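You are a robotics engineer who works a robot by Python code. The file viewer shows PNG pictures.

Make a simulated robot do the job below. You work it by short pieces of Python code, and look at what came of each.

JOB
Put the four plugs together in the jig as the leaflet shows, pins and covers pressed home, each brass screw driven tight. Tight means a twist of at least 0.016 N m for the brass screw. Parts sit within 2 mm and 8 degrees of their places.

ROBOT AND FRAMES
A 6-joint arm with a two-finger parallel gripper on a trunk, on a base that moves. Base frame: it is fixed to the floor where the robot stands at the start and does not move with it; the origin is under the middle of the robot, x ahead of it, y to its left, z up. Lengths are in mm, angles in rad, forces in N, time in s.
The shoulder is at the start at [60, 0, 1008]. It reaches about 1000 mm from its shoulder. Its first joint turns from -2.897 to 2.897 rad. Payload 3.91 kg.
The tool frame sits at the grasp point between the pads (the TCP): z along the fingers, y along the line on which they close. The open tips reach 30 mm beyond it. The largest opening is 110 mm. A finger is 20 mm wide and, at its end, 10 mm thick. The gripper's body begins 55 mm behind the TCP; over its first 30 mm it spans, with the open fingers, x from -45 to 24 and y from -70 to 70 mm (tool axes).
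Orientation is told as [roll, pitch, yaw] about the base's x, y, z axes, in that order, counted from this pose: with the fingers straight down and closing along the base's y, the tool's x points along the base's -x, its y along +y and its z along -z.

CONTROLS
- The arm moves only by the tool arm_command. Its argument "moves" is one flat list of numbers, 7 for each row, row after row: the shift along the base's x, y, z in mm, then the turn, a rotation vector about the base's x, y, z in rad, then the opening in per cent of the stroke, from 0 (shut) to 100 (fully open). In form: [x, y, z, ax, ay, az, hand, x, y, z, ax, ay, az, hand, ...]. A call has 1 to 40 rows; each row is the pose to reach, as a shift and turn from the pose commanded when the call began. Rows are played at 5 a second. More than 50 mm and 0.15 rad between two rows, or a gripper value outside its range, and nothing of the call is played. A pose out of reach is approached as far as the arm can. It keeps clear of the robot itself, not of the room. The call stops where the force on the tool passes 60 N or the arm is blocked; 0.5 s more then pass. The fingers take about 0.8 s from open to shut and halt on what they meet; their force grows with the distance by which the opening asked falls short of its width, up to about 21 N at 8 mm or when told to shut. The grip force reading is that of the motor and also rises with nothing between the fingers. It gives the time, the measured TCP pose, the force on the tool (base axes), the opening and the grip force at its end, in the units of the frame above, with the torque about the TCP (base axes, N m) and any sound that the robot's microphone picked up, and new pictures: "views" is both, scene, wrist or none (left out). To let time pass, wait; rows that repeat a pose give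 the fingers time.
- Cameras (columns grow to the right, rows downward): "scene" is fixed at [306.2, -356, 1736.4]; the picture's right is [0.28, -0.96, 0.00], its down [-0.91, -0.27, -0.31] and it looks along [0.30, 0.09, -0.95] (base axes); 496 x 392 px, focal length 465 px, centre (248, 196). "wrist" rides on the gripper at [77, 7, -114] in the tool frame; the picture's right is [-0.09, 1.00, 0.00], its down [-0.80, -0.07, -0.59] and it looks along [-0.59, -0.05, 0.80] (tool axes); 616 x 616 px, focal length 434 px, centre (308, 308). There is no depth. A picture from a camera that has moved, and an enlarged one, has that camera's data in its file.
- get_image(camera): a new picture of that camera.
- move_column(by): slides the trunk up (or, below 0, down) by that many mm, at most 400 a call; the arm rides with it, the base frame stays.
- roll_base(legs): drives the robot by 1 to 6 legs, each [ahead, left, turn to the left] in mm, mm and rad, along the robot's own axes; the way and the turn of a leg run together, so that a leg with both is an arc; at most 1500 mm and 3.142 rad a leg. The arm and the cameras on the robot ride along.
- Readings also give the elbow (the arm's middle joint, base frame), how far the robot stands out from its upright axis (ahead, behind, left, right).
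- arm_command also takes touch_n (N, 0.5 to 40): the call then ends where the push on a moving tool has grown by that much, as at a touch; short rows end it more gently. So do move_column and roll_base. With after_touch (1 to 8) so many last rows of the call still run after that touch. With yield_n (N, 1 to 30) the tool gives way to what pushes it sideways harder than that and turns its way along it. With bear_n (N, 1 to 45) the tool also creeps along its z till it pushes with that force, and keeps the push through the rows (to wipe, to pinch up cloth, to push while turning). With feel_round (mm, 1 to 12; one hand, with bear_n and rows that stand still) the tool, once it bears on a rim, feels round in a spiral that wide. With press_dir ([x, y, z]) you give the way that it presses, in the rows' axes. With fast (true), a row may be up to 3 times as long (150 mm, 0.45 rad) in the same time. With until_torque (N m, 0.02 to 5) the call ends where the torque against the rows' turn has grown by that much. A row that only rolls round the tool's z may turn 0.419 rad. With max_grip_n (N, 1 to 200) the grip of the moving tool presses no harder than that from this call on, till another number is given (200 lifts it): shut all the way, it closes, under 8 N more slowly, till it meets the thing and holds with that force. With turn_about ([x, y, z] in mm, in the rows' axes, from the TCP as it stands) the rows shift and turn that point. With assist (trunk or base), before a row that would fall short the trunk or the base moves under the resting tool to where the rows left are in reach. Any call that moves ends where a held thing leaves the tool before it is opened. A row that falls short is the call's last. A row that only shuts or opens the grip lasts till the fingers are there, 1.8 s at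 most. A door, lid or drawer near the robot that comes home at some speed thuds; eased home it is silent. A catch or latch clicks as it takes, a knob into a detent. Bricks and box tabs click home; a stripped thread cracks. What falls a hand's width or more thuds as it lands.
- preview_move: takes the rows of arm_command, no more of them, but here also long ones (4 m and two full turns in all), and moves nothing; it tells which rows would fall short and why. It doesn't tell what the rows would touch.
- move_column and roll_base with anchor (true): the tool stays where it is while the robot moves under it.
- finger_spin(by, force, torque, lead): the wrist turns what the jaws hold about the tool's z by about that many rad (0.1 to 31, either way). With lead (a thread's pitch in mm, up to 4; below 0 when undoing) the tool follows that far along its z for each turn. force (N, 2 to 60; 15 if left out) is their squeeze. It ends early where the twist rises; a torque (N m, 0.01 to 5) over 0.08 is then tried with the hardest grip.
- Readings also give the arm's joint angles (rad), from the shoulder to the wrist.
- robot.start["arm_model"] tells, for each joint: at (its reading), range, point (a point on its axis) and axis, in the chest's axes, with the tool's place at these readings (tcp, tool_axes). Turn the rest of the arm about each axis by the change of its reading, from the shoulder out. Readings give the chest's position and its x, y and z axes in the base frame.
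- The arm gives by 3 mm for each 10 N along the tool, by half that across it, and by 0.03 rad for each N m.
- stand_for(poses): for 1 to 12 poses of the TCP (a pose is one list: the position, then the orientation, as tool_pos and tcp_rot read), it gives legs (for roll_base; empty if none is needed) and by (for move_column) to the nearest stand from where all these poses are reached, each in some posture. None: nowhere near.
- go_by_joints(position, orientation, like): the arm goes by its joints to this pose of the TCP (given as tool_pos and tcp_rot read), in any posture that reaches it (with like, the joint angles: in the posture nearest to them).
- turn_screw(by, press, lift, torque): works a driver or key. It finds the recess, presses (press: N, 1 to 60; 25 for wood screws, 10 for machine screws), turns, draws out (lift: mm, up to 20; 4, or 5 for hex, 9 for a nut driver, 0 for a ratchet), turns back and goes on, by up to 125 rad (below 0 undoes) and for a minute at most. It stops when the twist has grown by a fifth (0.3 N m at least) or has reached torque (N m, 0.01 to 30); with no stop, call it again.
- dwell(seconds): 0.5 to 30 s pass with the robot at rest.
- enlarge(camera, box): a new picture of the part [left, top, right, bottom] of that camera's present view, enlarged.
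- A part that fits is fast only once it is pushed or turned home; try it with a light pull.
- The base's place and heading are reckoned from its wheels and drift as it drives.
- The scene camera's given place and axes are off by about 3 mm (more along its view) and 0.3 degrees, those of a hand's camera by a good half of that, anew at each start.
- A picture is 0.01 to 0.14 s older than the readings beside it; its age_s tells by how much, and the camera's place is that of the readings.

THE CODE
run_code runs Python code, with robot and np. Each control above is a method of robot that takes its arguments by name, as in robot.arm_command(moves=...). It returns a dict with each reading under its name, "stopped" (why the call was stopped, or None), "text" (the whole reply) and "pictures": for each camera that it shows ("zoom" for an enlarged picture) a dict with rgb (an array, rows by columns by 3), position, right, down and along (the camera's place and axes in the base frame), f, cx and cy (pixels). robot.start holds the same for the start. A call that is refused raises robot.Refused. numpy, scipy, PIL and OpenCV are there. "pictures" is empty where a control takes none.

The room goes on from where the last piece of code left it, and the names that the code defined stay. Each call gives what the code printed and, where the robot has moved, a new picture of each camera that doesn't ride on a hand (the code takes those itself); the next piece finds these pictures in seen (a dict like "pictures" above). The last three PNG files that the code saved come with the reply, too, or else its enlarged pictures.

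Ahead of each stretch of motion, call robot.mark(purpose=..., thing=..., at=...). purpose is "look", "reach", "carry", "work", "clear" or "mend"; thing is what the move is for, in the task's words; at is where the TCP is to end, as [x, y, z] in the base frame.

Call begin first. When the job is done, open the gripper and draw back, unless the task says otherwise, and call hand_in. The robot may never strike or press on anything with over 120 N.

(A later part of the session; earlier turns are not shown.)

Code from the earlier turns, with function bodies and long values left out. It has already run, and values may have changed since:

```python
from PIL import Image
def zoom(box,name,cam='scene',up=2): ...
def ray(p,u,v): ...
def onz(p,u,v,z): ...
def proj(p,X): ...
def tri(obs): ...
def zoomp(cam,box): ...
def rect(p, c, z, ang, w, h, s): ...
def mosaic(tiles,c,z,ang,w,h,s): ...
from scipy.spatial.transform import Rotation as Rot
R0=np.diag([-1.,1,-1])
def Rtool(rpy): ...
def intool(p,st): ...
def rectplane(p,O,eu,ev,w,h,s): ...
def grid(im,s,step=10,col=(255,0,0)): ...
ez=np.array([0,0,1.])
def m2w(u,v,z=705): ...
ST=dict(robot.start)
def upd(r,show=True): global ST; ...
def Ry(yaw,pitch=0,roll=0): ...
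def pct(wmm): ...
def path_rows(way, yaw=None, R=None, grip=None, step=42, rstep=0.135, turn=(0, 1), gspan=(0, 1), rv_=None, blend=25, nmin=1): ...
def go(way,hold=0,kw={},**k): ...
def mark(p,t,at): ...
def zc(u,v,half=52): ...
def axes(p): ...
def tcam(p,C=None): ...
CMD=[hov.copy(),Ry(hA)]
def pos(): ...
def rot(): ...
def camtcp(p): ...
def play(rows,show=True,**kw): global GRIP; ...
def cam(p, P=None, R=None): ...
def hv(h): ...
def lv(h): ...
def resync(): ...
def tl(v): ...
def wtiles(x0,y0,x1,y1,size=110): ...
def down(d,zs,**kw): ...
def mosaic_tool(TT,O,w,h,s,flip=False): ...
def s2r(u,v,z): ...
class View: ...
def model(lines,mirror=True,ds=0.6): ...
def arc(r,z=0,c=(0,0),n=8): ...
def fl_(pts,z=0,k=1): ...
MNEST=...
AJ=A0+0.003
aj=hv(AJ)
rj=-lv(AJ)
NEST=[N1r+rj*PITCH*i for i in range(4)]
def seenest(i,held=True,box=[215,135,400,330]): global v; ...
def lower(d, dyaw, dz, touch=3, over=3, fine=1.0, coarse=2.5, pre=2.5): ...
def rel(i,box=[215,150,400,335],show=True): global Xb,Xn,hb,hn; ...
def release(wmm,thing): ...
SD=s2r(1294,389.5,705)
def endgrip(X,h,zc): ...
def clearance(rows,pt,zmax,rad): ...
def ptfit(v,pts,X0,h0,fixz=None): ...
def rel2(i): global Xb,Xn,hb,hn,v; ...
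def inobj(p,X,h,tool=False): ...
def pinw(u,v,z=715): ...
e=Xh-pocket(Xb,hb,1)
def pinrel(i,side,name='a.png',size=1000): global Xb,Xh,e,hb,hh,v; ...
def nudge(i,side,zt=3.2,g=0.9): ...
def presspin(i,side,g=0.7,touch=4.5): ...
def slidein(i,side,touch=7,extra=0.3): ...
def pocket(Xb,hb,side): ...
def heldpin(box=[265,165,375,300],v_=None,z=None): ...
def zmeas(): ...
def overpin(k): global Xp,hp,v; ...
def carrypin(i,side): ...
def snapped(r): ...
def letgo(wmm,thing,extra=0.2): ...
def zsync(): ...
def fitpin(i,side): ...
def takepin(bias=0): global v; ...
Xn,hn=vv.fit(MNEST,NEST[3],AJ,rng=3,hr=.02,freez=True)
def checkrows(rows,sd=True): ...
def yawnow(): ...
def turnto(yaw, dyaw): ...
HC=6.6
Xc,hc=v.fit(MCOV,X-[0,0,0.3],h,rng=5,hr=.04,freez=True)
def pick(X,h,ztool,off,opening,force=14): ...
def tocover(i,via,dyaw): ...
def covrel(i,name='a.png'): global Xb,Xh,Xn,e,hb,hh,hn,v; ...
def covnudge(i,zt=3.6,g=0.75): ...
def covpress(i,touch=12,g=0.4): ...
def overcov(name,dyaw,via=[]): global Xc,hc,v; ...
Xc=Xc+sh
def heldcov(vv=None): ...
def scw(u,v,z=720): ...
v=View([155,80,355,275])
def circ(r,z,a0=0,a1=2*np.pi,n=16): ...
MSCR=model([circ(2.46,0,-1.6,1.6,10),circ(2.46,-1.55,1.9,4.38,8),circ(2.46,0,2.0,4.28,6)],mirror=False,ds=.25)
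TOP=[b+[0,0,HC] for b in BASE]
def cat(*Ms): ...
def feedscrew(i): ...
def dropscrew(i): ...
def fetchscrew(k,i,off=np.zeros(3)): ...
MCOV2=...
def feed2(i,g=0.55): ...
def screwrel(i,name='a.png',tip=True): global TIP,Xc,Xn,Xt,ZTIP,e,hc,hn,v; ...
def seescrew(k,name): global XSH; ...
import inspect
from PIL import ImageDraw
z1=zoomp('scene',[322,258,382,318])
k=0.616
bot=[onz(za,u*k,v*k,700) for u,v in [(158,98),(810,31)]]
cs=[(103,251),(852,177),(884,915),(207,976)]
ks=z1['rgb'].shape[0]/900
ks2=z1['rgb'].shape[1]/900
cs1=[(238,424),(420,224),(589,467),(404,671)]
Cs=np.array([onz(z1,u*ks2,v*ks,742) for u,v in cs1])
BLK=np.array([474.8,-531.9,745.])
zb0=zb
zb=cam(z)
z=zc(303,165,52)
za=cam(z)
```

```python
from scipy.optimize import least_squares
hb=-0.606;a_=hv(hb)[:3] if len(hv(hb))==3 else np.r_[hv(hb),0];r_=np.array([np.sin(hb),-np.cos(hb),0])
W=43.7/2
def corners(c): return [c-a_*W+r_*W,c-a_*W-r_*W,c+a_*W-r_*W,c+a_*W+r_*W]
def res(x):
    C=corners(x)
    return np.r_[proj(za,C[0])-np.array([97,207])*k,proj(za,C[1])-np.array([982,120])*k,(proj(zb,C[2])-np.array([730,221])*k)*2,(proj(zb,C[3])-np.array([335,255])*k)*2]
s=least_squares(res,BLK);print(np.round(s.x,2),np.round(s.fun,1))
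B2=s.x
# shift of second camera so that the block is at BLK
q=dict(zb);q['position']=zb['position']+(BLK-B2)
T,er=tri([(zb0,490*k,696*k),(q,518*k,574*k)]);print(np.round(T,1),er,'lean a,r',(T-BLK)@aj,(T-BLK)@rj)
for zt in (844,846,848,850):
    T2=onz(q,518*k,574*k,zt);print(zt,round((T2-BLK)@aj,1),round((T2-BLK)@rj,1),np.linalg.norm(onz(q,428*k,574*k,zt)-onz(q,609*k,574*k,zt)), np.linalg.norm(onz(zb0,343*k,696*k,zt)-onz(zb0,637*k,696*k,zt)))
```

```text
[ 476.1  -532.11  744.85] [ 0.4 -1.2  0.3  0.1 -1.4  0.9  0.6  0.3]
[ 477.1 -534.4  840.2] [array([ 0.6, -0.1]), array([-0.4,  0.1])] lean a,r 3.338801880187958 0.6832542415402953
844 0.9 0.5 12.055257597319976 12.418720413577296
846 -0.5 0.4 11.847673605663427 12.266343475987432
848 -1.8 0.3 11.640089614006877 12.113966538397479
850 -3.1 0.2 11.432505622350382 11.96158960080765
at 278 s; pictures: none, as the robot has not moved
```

```python
BLK1=BLK.copy();BLKc=BLK+0.6*(B2-BLK);BLKc[2]=745
G=BLKc+aj*2.35+rj*0.4+ez*57
RG=Rot.from_rotvec(-rj*0.025+aj*0.005)*Ry(AJ)
mark('reach','screwdriver',G)
r=go([G],R=RG,step=20)
z=zc(308,290,104);zb=cam(z);Image.fromarray(z['rgb']).resize((1000,1000),Image.LANCZOS).save('b.png')
z=zc(308,215,70);za=cam(z)
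im=Image.fromarray(z['rgb']).resize((1000,1000),Image.LANCZOS);d=ImageDraw.Draw(im)
for X in corners(BLKc):
    u=proj(za,X)/k;d.ellipse([u[0]-4,u[1]-4,u[0]+4,u[1]+4],outline='red')
im.save('a.png')
```

```text
t 278.7 pos [478.4, -534.6, 802.9] rot [0.006, 0.022, -0.609] F [0.3, -0.1, 0.6] w 35.6 g 0.1 stop None {}
  cmd [ 477.3 -533.7  802. ] read-cmd [ 1.1 -0.9  0.9] cam-cmd [-0.9 -0.9  2. ] mrad [-0.9 -3.  -0.9] [-4.7 -3.4 -1.1]
at 279 s; pictures: scene, b.png, a.png
```

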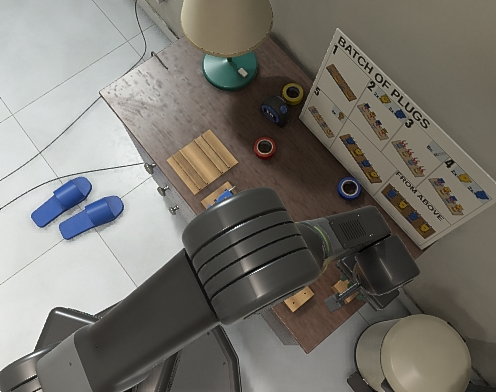

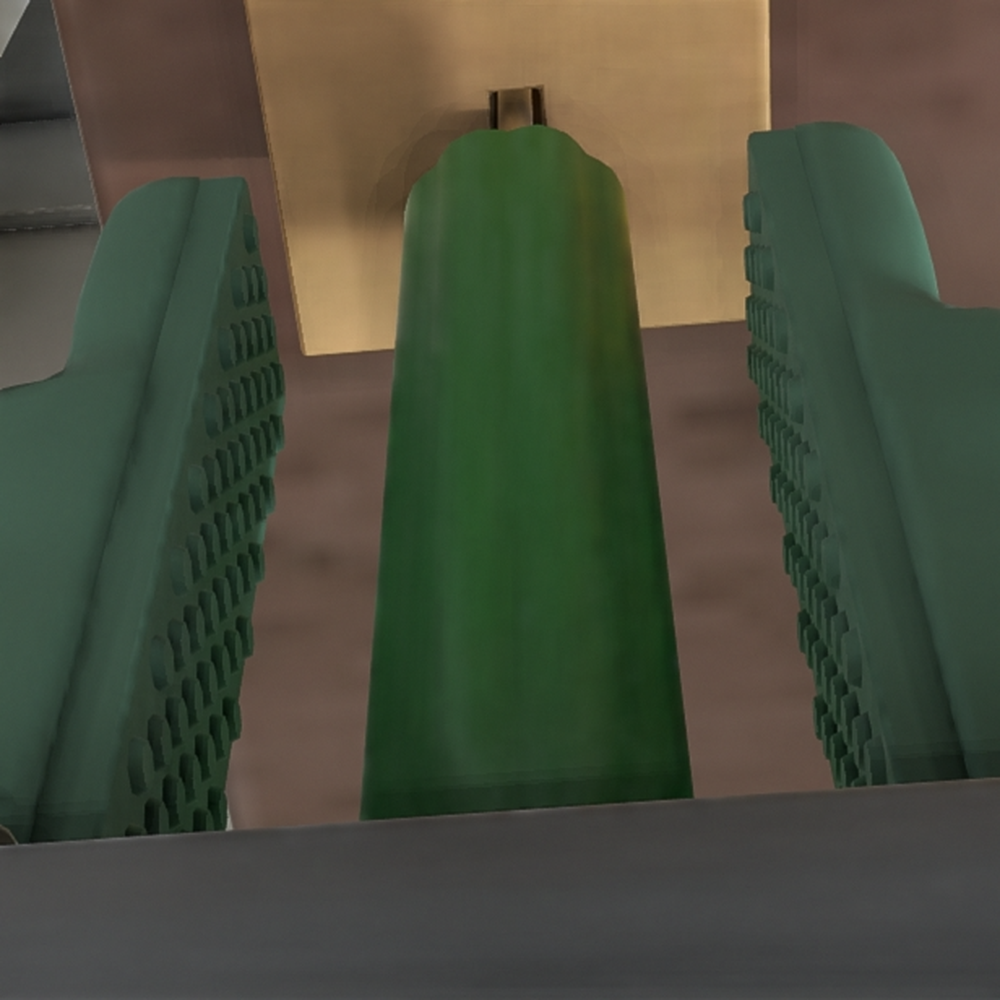

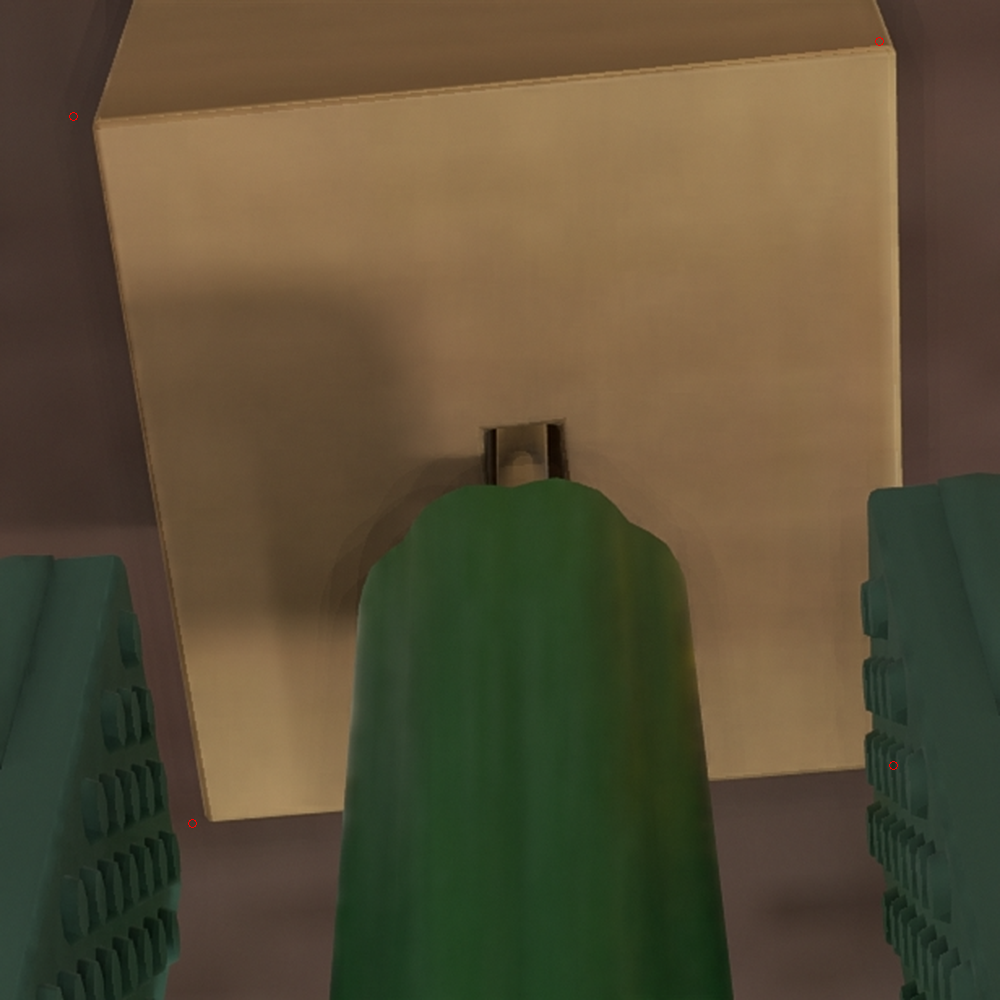

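```python
def res(x):
    C=corners(x)
    return np.r_[proj(za,C[0])-np.array([93,122])*k,proj(za,C[1])-np.array([895,45])*k,proj(za,C[3])-np.array([207,823])*k]
s=least_squares(res,BLK);dB=s.x-BLKc;print(np.round([dB@aj,dB@rj,dB[2]],2),np.round(s.fun,1))
BT=(rot().as_matrix()@R0).T@(s.x-pos());print('block in tool',np.round(BT,2))
d=dB*0.6;d[2]=0
r=play([[d[0],d[1],0,0,0,0,pct(22)],[d[0],d[1],0,0,0,0,0],[d[0],d[1],0,0,0,0,0],[d[0],d[1],0,0,0,0,0]],max_grip_n=200)
GPOS=pos().copy();GROT=rot()
z=zc(308,215,70);za=cam(z);zgrip=za;Image.fromarray(z['rgb']).resize((1000,1000),Image.LANCZOS).save('a.png')
```

```text
[ 0.49 -0.88 -0.69] [-0.2 -0.7 -0.5  0.2  0.8  0.5]
block in tool [ 0.41  0.99 57.73]
t 280.2 pos [477.1, -534.0, 800.4] rot [0.006, 0.022, -0.61] F [-0.6, -0.7, -0.1] w 17.1 g 21.0 stop None {'mean force': [-0.26, -0.25, -0.09]}
  cmd [ 477.8 -533.4  802. ] read-cmd [-0.7 -0.6 -1.6] cam-cmd [-1.2 -0.4  0.3] mrad [-0.9 -3.  -1.9] [-1.9 -1.7 -0.4]
at 280 s; pictures: scene, a.png
```

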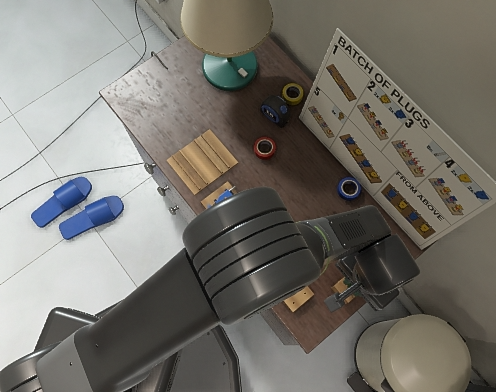

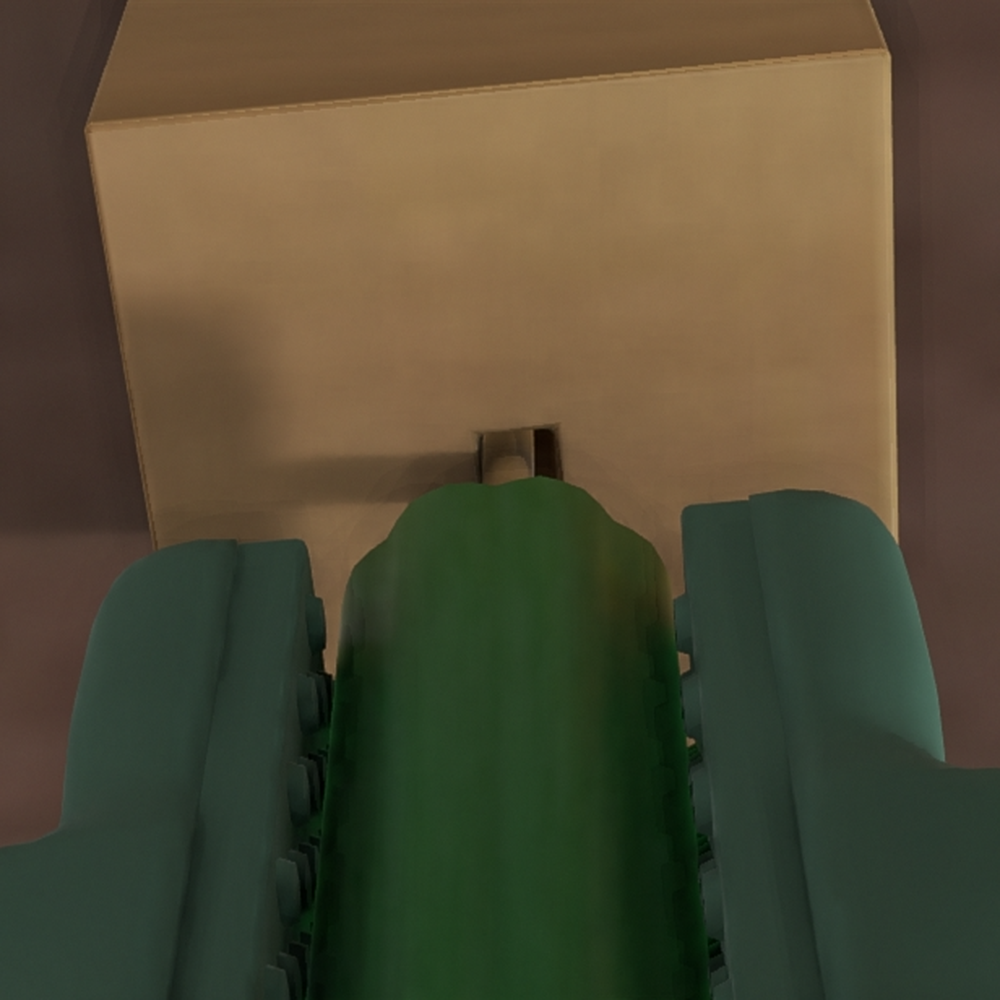

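```python
ax=GROT.apply([0,0,1.])
mark('carry','screwdriver',GPOS+ax*56)
dd=-rj*0.3
r=play([[*(ax*z_+dd),0,0,0,0] for z_ in (6,18,33,47,56)])
z=zc(308,200,70);za=cam(z);zout=za;Image.fromarray(z['rgb']).resize((1000,1000),Image.LANCZOS).save('a.png')
z=zc(306,190,26);zb=cam(z);Image.fromarray(z['rgb']).resize((1000,1000),Image.LANCZOS).save('b.png')
```

```text
t 281.6 pos [478.1, -534.5, 858.2] rot [0.006, 0.022, -0.61] F [0.0, 0.1, -0.6] w 17.1 g 20.6 stop None {}
  cmd [ 479.  -534.2  858. ] read-cmd [-0.9 -0.3  0.2] cam-cmd [-0.8  1.2  2.3] mrad [-0.9 -3.  -1.9] [ 0.6 -1.7 -0.8]
at 282 s; pictures: scene, a.png, b.png
```

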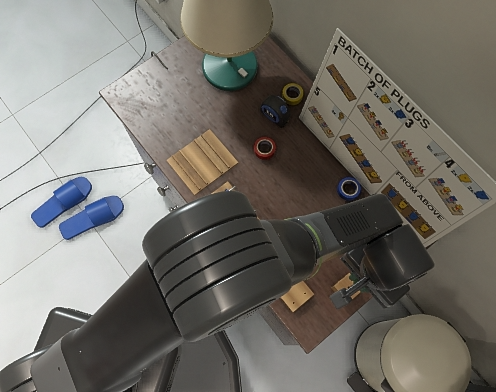

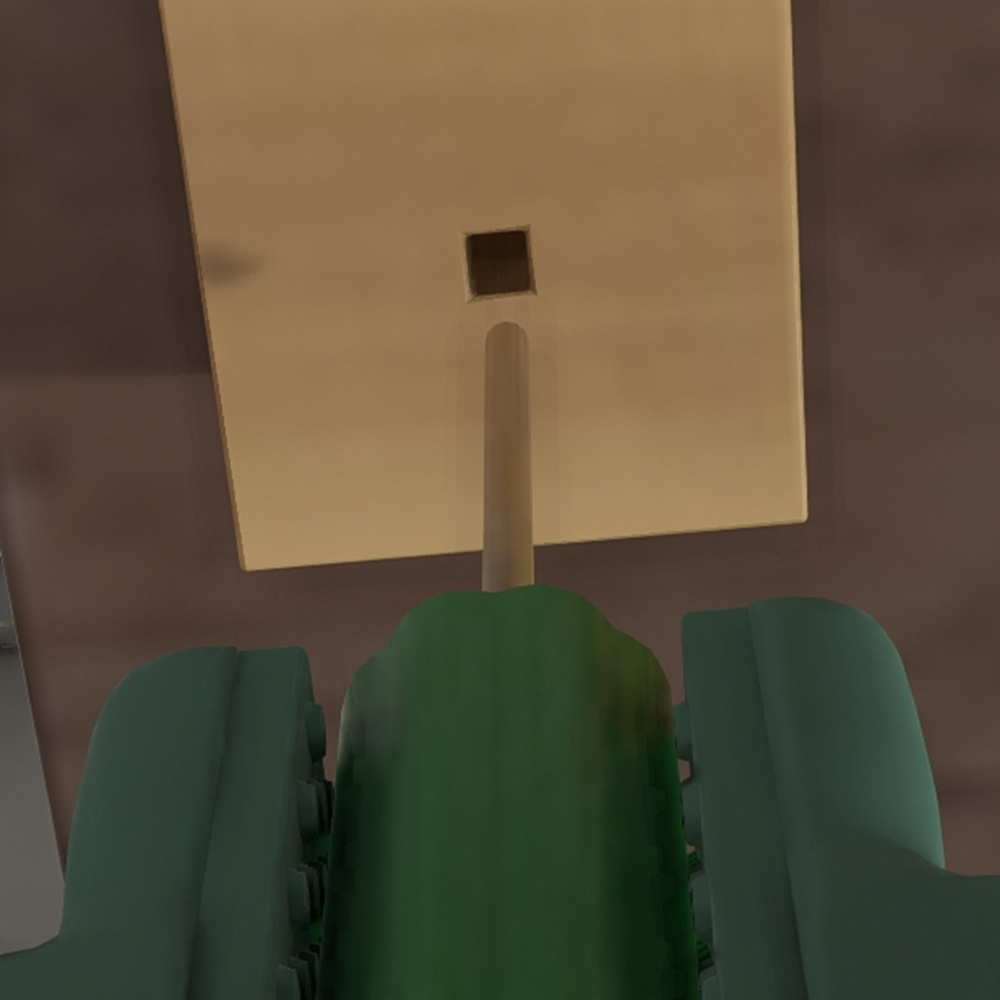

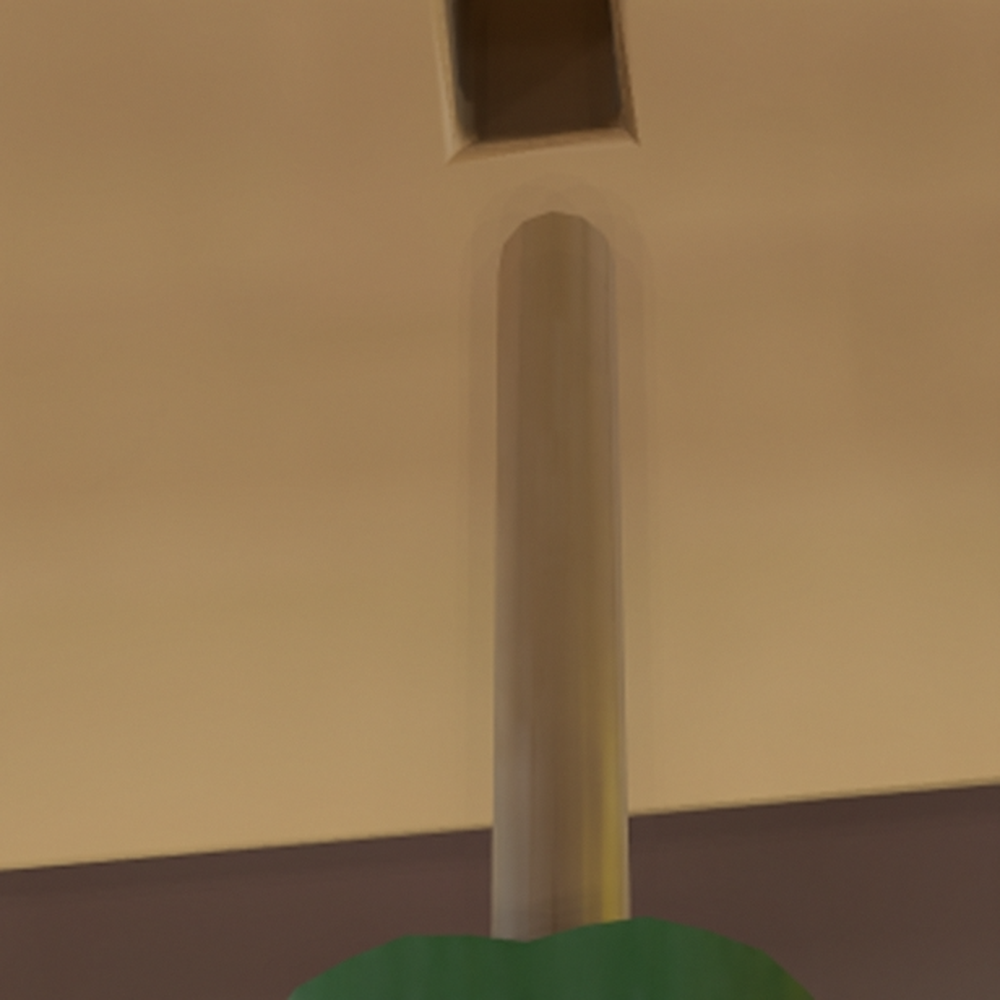

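```python
tz=tcam(zb)
def ontx(p,u,v,x):
    d=ray(p,u,v);o=np.array(p['position']);return o+d*(x-o[0])/d[0]
for x in (-1,-0.5,0,0.5,1):
    E=ontx(tz,555*k,264*k,x);E2=ontx(tz,561*k,900*k,x)
    print(x,np.round(E,2),'dia',round(np.linalg.norm(ontx(tz,498*k,264*k,x)-ontx(tz,612*k,264*k,x)),2),np.round(E2,2))
def res(x):
    C=corners(x)
    hh=[x+a_*sa*2.55+r_*sr*2.5 for sa,sr in [(-1,1),(-1,-1),(1,-1),(1,1)]]
    return np.r_[proj(za,C[2])-np.array([808,522])*k,proj(za,C[3])-np.array([242,572])*k,np.mean([proj(za,h) for h in hh],0)-np.array([499.5,264])*k]
s=least_squares(res,BLK);print(np.round(s.x-BLKc,2),np.round(s.fun,1),(rot().as_matrix()@R0).T@(s.x-pos()))
ta=tcam(za)
print('handle lower edge',[np.round(ontx(ta,507*k,590*k,x),1) for x in (7.5,8,8.5)])
print('handle centre',np.round(ontx(ta,507*k,700*k,0),1),np.round(ontx(ta,510*k,980*k,0),1))
```

```text
-1 [ -1.    -0.16 100.09] dia 3.05 [-1.   -0.13 60.26]
-0.5 [-0.5  -0.12 98.69] dia 3.03 [-0.5  -0.09 59.12]
0 [ 0.000e+00 -7.000e-02  9.728e+01] dia 3.01 [ 0.000e+00 -5.000e-02  5.799e+01]
0.5 [ 5.000e-01 -3.000e-02  9.588e+01] dia 2.99 [ 5.000e-01 -1.000e-02  5.685e+01]
1 [1.000e+00 1.000e-02 9.448e+01] dia 2.97 [1.000e+00 3.000e-02 5.571e+01]
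[ 1.16 -0.67 -0.87] [ 0.1  0.3  0.6  0.3 -0.6 -0.5] [ -0.13189595  -0.60465073 113.88490743]
handle lower edge [array([ 7.5,  0.5, 39.3]), array([ 8. ,  0.5, 38.2]), array([ 8.5,  0.6, 37. ])]
handle centre [-0.  -0.2 41.9] [ 0.  -0.1 12.5]
at 282 s; pictures: none, as the robot has not moved
```

```python
LT=101.0
def sdview(i,name='a.png'):
    global v,Xn,hn,Xc,hc,e
    v=View([250,95,362,225])
    Xn,hn=v.fit(MNEST,NEST[i],AJ,rng=3.2,hr=.02,freez=True,zr=1.5)
    Xc,hc=v.fit(MCOV2,Xn+aj*3+[0,0,6.75+HC],hn,rng=1.2,hr=.02)
    Xt=pos()+rot().as_matrix()@R0@np.array([0,-0.07,LT]);e=Xt-Xc
    print('nest',np.round(Xn-NEST[i],2),'cover-nest',np.round([(Xc-Xn)@aj-3,(Xc-Xn)@rj],2),'| tip-hole a,r,z',np.round([e@aj,e@rj,e[2]],2))
    v.show(name,1000)
H=TOP[0]+[0,0,2+LT+9]
mark('carry','screwdriver',H)
r=go([[H[0],H[1],862],H],yaw=AJ,turn=(0,0.6),blend=40,step=45)
sdview(0)
z=zc(306,165,30);Image.fromarray(z['rgb']).resize((1000,1000),Image.LANCZOS).save('b.png')
```

```text
t 284.2 pos [596.6, -223.7, 838.1] rot [0.002, 0.001, -0.61] F [-0.8, 0.2, -0.7] w 17.1 g 21.1 stop None {}
  cmd [ 598.3 -223.1  837.3] read-cmd [-1.7 -0.6  0.8] cam-cmd [-1.1 -1.4  1.5] mrad [ 2.2 -0.3 -1.8] [ 1.4 -2.8 -3.4]
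nest [ 1.57 -1.12 -2.05] cover-nest [-0.38  0.46] | tip-hole a,r,z [-1.55 -0.42 13.  ]
at 284 s; pictures: scene, a.png, b.png
```

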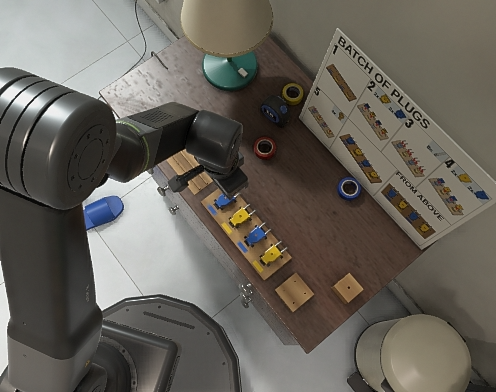

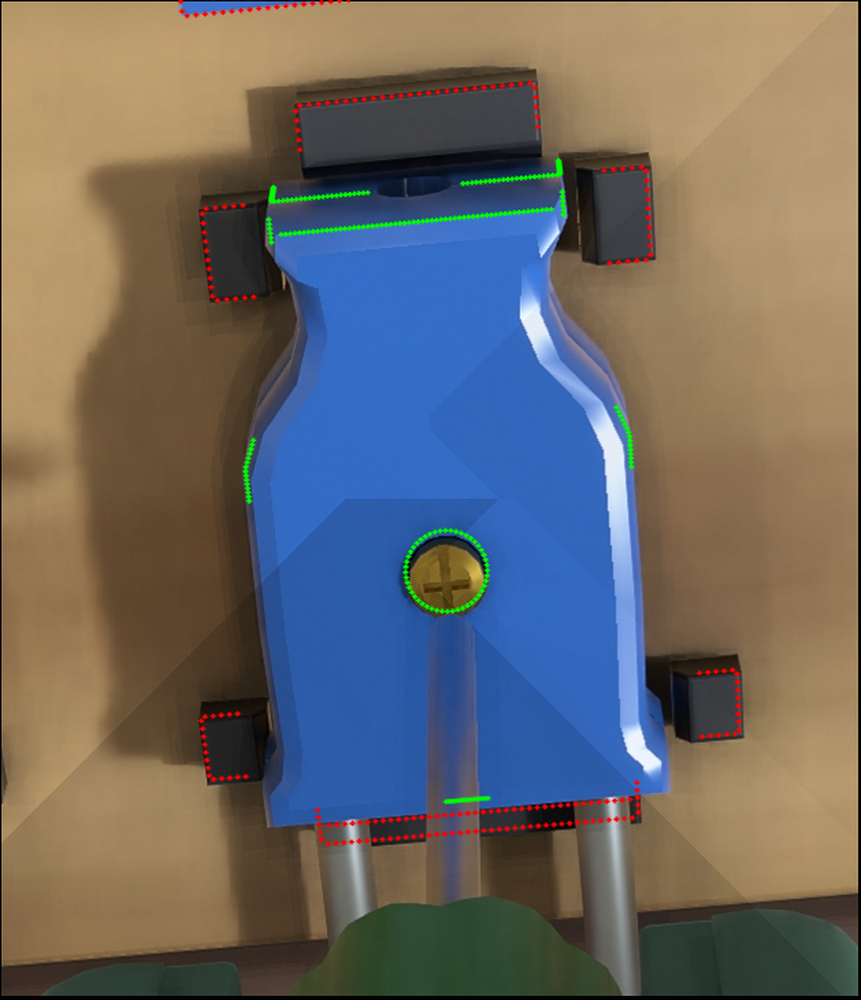

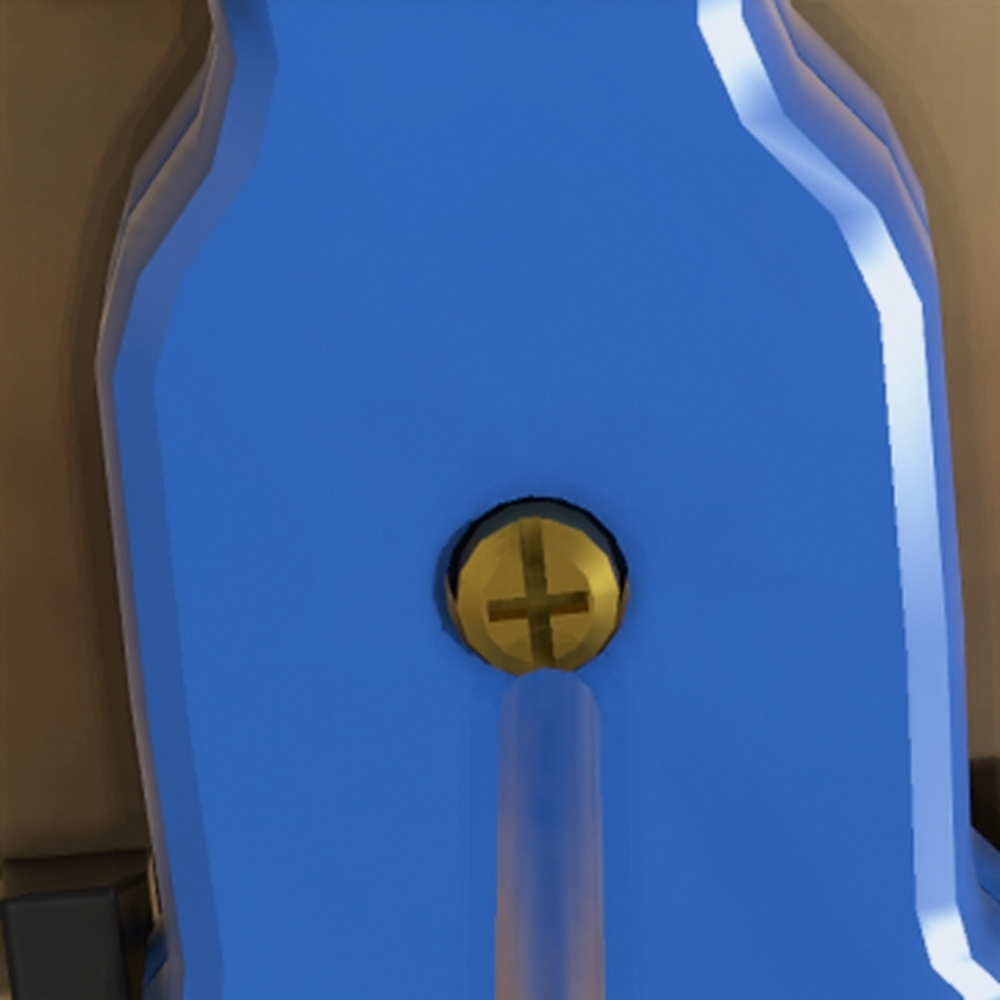

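```python
def aim(i,h=7.2,g=0.8):
    d=-e*g;dz=e[2]-h
    r=play([[d[0]*.7,d[1]*.7,-dz*.5,0,0,0,0],[d[0],d[1],-dz,0,0,0,0]])
    sdview(i)
    z=zc(306,165,30);Image.fromarray(z['rgb']).resize((1000,1000),Image.LANCZOS).save('b.png')
aim(0)
```

```text
t 285.1 pos [598.6, -224.1, 831.8] rot [0.002, -0.001, -0.61] F [-0.4, 1.1, -0.7] w 17.1 g 21.3 stop None {}
  cmd [ 599.1 -224.1  831.5] read-cmd [-0.5 -0.   0.3] cam-cmd [-1.8  0.4  0.7] mrad [ 1.1 -2.  -1.8] [ 0.9 -1.8 -1.1]
nest [ 0.95 -1.1  -0.51] cover-nest [-0.37  0.49] | tip-hole a,r,z [ 0.2  -0.45  5.66]
at 285 s; pictures: scene, a.png, b.png
```

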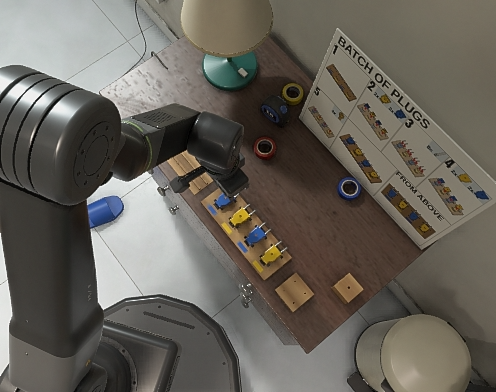

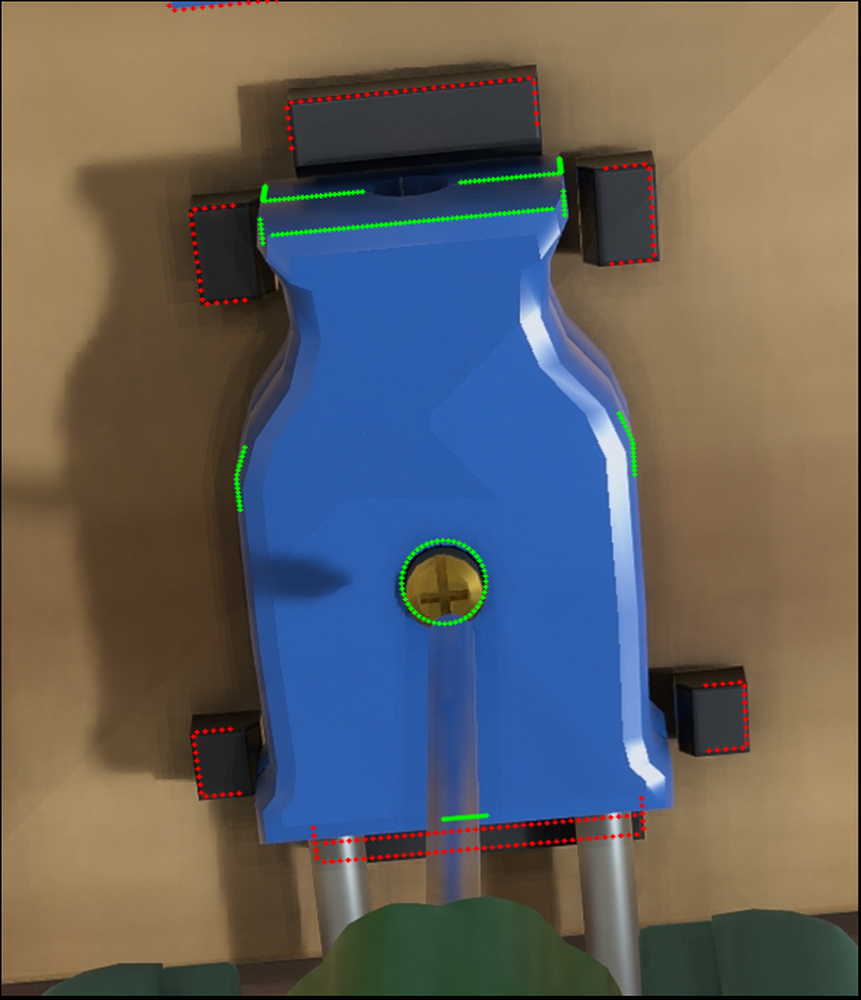

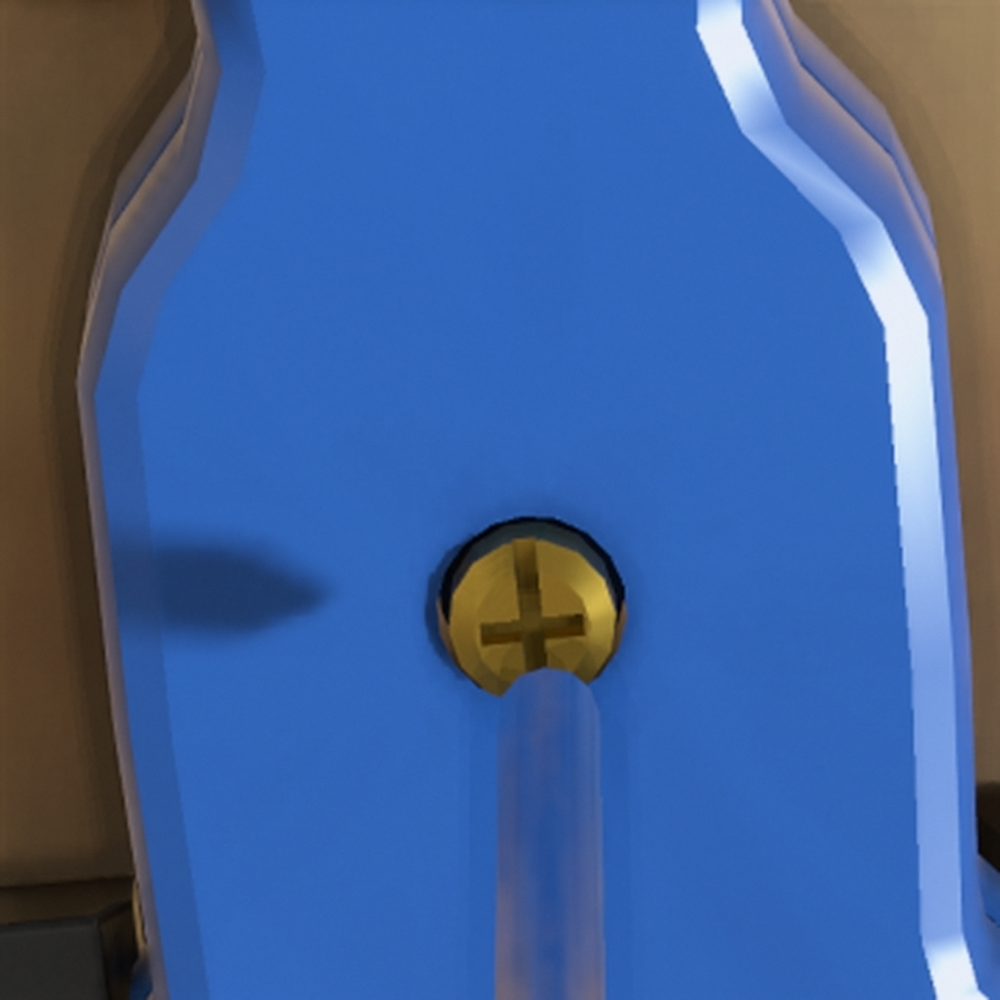

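```python
mark('work','brass screw',pos()-[0,0,7])
PRE=(pos().copy(),rot())
r=robot.turn_screw(by=50,press=10,lift=4,torque=0.024)
print(r['text'])
w=robot.get_image(camera='wrist')['pictures']['wrist']
Image.fromarray(w['rgb']).save('a.png')
z=zc(306,165,30);Image.fromarray(z['rgb']).resize((1000,1000),Image.LANCZOS).save('b.png')
```

```text
time: 352.6
tool_pos: [597.3, -220.7, 828.7]
tcp_rot: [-0.002, -0.007, -2.455]
ft_force: [-0.5, -0.3, 0.4]
torque: [-0.01, 0.0, 0.02]
width: 17.1
grip_force: 21.3
joint angles: [0.108, 0.773, 0.0, 1.716, -0.007, 0.658, 2.353]
elbow: [429.6, -134.0, 1348.2]
trunk travel left (down, up): [-423.0, 117.0]
robot x, y, heading: [101.7, -108.7, -0.001]
stands out: [586.0, 280.0, 280.0, 280.0]
chest position: [105.1, -107.7, 1008.3]
chest axes: [[1.0, -0.0003, -0.0012], [0.0003, 1.0, 0.0003], [0.0012, -0.0003, 1.0]]
stops so far: 1, the hardest at 87 N
turned: 9.721
at 353 s; pictures: scene, a.png, b.png
```

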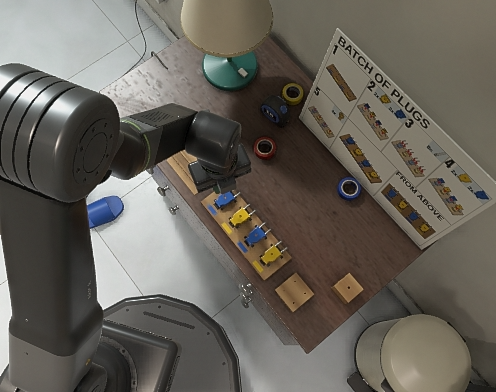

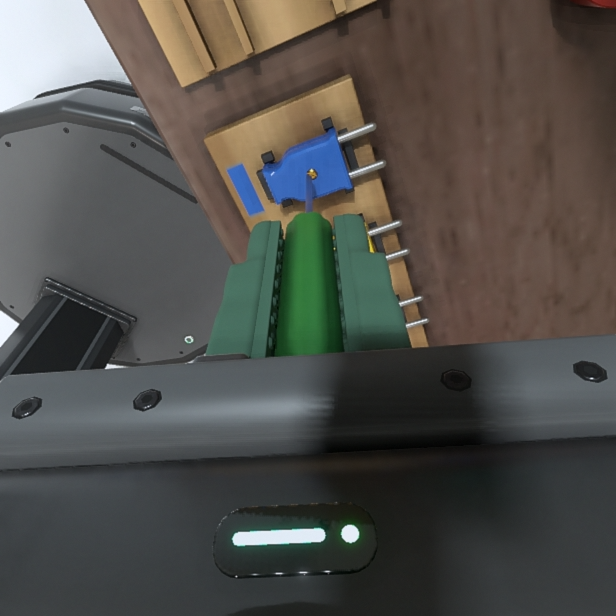

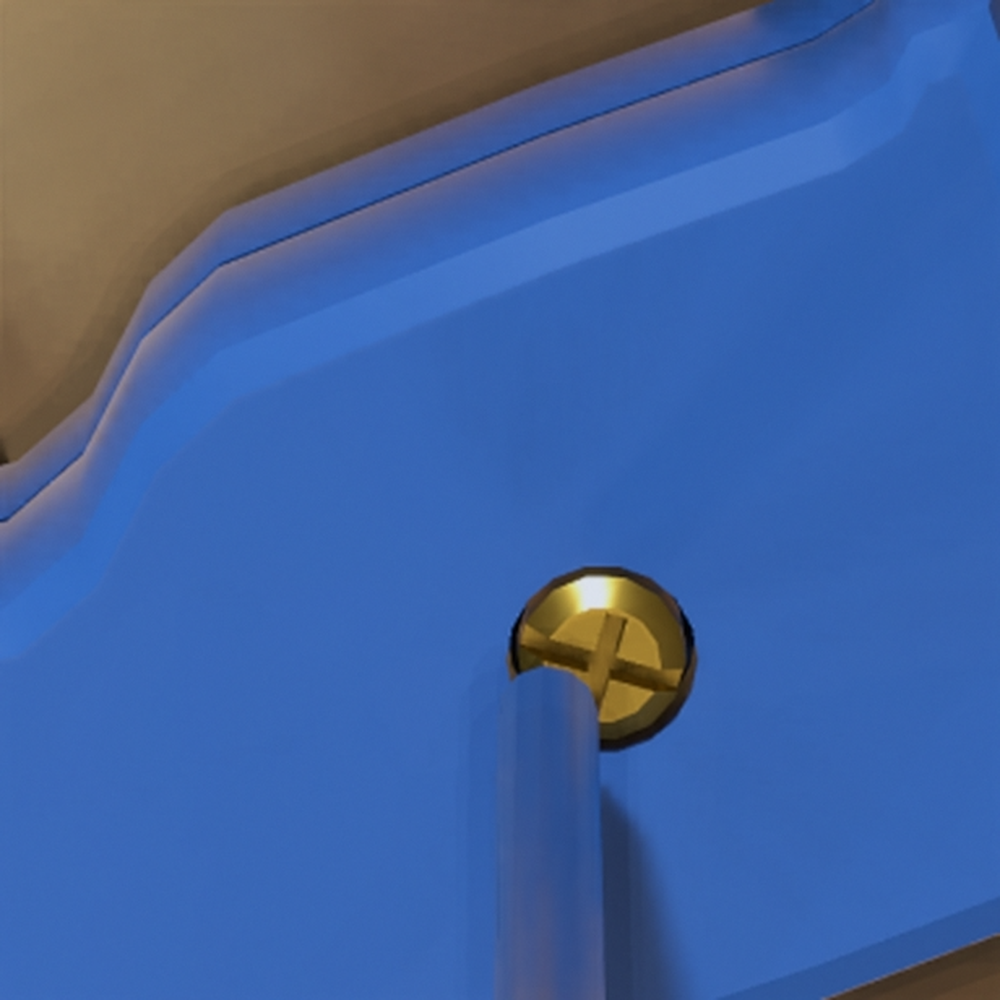

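```python
print({k_:v_ for k_,v_ in r.items() if k_ not in('text','pictures')})
def syncpose(r):
    global ST
    w=robot.get_image(camera='wrist')['pictures']['wrist']
    ST=dict(r);ST['pictures']={'wrist':w}
    cp,cr=camtcp(w)
    CMD[0]=(np.array(r['tool_pos'])+cp-[-0.6,-0.3,1.2])/2
    CMD[1]=Rot.from_euler('xyz',r['tcp_rot'])
    print('pose',np.round(CMD[0],1),np.round(np.array(r['tool_pos'])-cp,1),np.round((cr*CMD[1].inv()).as_rotvec()*1000,1))
syncpose(r)
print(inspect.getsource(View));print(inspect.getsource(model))
```

```text
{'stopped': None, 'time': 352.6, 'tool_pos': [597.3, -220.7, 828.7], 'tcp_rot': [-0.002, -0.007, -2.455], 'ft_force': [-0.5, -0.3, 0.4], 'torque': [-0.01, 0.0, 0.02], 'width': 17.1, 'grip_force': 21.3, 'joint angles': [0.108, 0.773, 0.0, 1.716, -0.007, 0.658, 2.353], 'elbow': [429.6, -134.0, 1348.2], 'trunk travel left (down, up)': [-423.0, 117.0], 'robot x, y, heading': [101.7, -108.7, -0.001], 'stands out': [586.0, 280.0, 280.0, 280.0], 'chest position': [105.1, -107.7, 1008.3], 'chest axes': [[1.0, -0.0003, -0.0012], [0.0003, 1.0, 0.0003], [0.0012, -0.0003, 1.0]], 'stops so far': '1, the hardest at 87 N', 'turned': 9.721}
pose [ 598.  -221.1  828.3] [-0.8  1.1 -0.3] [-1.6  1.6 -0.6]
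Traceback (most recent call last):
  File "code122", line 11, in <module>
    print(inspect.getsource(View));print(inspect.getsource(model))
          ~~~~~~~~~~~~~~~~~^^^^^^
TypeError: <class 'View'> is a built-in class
at 353 s; pictures: none, as the robot has not moved
```

```python
print([np.shape(x) for x in MNEST],[np.shape(x) for x in MCOV2],[np.shape(x) for x in MSCR],HC)
print(np.round(MSCR[0][::6],2))
```

```text
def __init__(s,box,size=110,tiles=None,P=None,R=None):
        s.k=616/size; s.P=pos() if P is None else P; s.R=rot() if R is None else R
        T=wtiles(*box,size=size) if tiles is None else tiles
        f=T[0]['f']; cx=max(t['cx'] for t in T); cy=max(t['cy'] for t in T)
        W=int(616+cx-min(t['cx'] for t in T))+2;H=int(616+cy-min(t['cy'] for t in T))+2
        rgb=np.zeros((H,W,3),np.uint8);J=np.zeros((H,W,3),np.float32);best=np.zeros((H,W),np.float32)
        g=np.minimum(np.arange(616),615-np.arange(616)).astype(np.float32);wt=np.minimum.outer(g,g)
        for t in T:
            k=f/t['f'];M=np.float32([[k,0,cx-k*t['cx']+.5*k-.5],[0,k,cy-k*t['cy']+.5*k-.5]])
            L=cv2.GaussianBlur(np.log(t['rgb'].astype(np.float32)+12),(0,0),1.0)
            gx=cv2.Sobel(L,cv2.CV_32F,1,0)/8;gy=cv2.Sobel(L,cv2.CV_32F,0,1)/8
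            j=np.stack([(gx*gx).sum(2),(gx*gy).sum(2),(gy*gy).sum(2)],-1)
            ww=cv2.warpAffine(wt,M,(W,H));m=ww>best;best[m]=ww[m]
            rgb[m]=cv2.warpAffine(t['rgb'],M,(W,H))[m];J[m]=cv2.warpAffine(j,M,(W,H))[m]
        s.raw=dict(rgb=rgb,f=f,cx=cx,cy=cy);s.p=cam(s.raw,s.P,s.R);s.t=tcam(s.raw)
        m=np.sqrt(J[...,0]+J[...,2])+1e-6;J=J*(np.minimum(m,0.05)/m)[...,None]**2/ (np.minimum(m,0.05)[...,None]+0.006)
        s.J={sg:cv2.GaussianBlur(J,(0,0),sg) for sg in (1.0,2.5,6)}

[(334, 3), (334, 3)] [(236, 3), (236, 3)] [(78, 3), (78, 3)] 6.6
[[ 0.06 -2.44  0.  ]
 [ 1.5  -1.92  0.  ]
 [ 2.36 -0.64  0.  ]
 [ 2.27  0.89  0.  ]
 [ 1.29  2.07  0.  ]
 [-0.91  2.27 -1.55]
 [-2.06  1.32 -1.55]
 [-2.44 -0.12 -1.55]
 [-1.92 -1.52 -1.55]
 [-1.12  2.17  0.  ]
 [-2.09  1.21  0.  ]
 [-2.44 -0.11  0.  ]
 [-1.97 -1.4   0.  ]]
at 353 s; pictures: none, as the robot has not moved
```

```python
MH=model([circ(2.55,0,n=32)],mirror=False,ds=0.25)
MF=model([circ(1.58,0,n=24)],mirror=False,ds=0.2)
def sdview2(i,name='a.png'):
    global v,Xn,hn,Xc,hc,e,Xf
    v=View([240,105,375,225])
    Xn,hn=v.fit(MNEST,NEST[i],AJ,rng=3.6,hr=.02,freez=True,zr=1.5)
    Xc,hc=v.fit(MH,Xn+aj*3+[0,0,6.75+HC],hn,rng=1.2,hr=0,freeh=False)
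    Xt=pos()+rot().as_matrix()@R0@np.array([0,-0.07,LT]);e=Xt-Xc
    print('nest',np.round(Xn-NEST[i],2),round(hn-AJ,3),'cover-nest',np.round([(Xc-Xn)@aj-3,(Xc-Xn)@rj],2),'| tip-hole a,r,z',np.round([e@aj,e@rj,e[2]],2))
    v.show(name,1100)
sdview2(0)
```

```text
nest [-0.22 -0.12 -0.17] -0.001 cover-nest [-0.16 -0.35] | tip-hole a,r,z [-1.54 -0.79  2.09]
at 353 s; pictures: a.png
```

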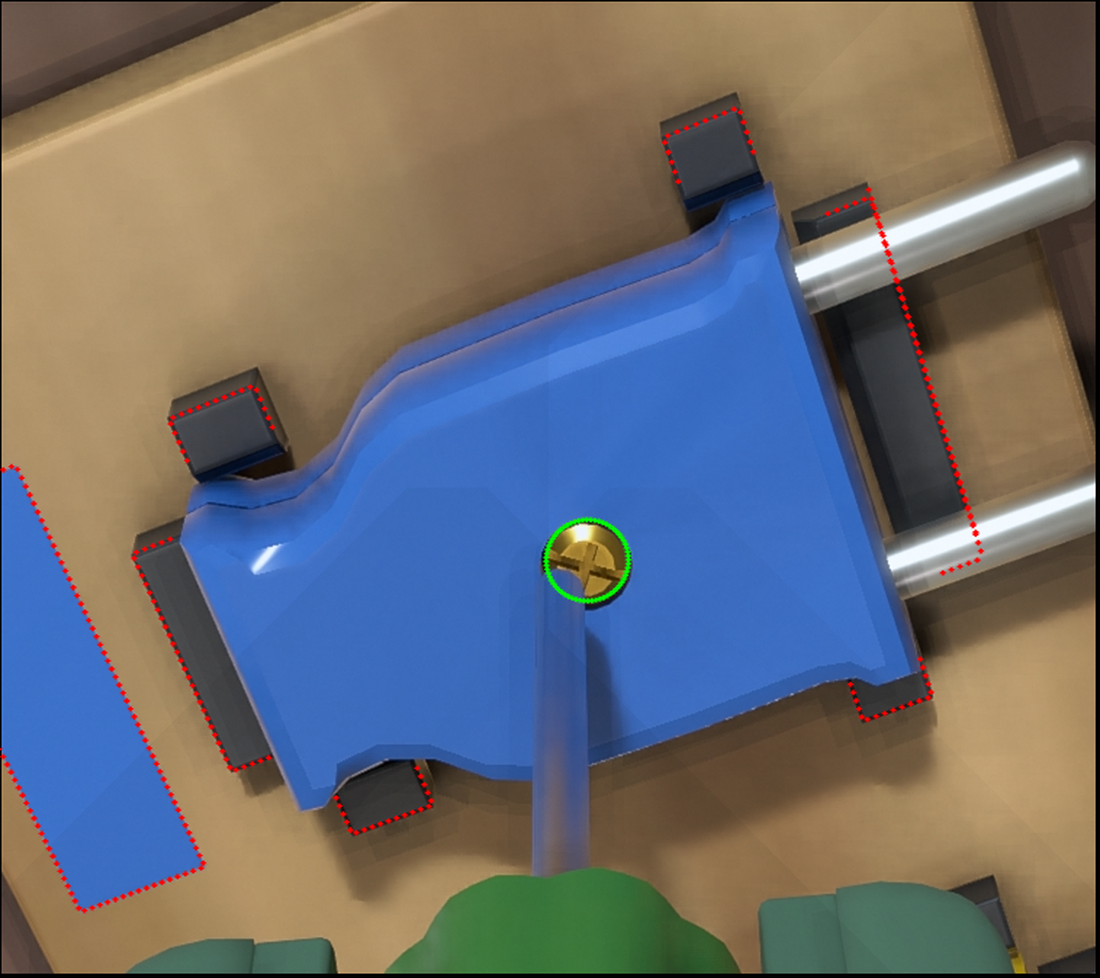

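```python
def reaim(h=5.0,g=0.85):
    d=-e*g;d[2]=h-e[2]
    return play([[*d,0,0,0,0]])
def drive(by=50,torque=0.024,press=10,lift=4):
    global r
    t0=ST['time']
    r=robot.turn_screw(by=by,press=press,lift=lift,torque=torque)
    print({k_:v_ for k_,v_ in r.items() if k_ not in('text','pictures','elbow','chest axes','chest position','stands out','trunk travel left (down, up)','robot x, y, heading')},'took',round(r['time']-t0,1))
    print(r['text'].split('stops so far')[1])
    syncpose(r)
    z=zc(306,165,30);Image.fromarray(z['rgb']).resize((1000,1000),Image.LANCZOS).save('b.png')
reaim();sdview2(0)
if np.hypot(*e[:2])<1.5:
    drive();sdview2(0)
```

```text
t 353.1 pos [600.0, -222.4, 831.9] rot [-0.002, -0.007, -2.455] F [-0.1, 0.2, -0.2] w 17.1 g 20.9 stop None {}
  cmd [ 598.7 -222.4  831.2] read-cmd [ 1.3 -0.   0.7] cam-cmd [-0.5  0.4  1.6] mrad [0. 0. 0.] [-0.8  1.7 -0.6]
nest [ 0.43 -0.    0.35] -0.0 cover-nest [-0.22 -0.42] | tip-hole a,r,z [-0.63  0.41  4.48]
{'stopped': None, 'time': 411.1, 'tool_pos': [598.4, -224.9, 826.9], 'tcp_rot': [-0.009, -0.005, -2.424], 'ft_force': [-0.5, 0.3, -0.7], 'torque': [0.0, -0.02, 0.01], 'width': 17.1, 'grip_force': 21.2, 'joint angles': [0.117, 0.778, 0.0, 1.707, 0.003, 0.665, 2.306], 'stops so far': '1, the hardest at 87 N', 'turned': 2.478} took 58.0
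: 1, the hardest at 87 N
turned: 2.478
pose [ 598.9 -224.   827.3] [-0.3 -1.4 -2. ] [-1.4  4.4  0.9]
nest [ 0.07 -0.33  0.29] -0.0 cover-nest [ 0.4 -0.4] | tip-hole a,r,z [-0.69  0.84  0.67]
at 411 s; pictures: scene, b.png, a.png
```

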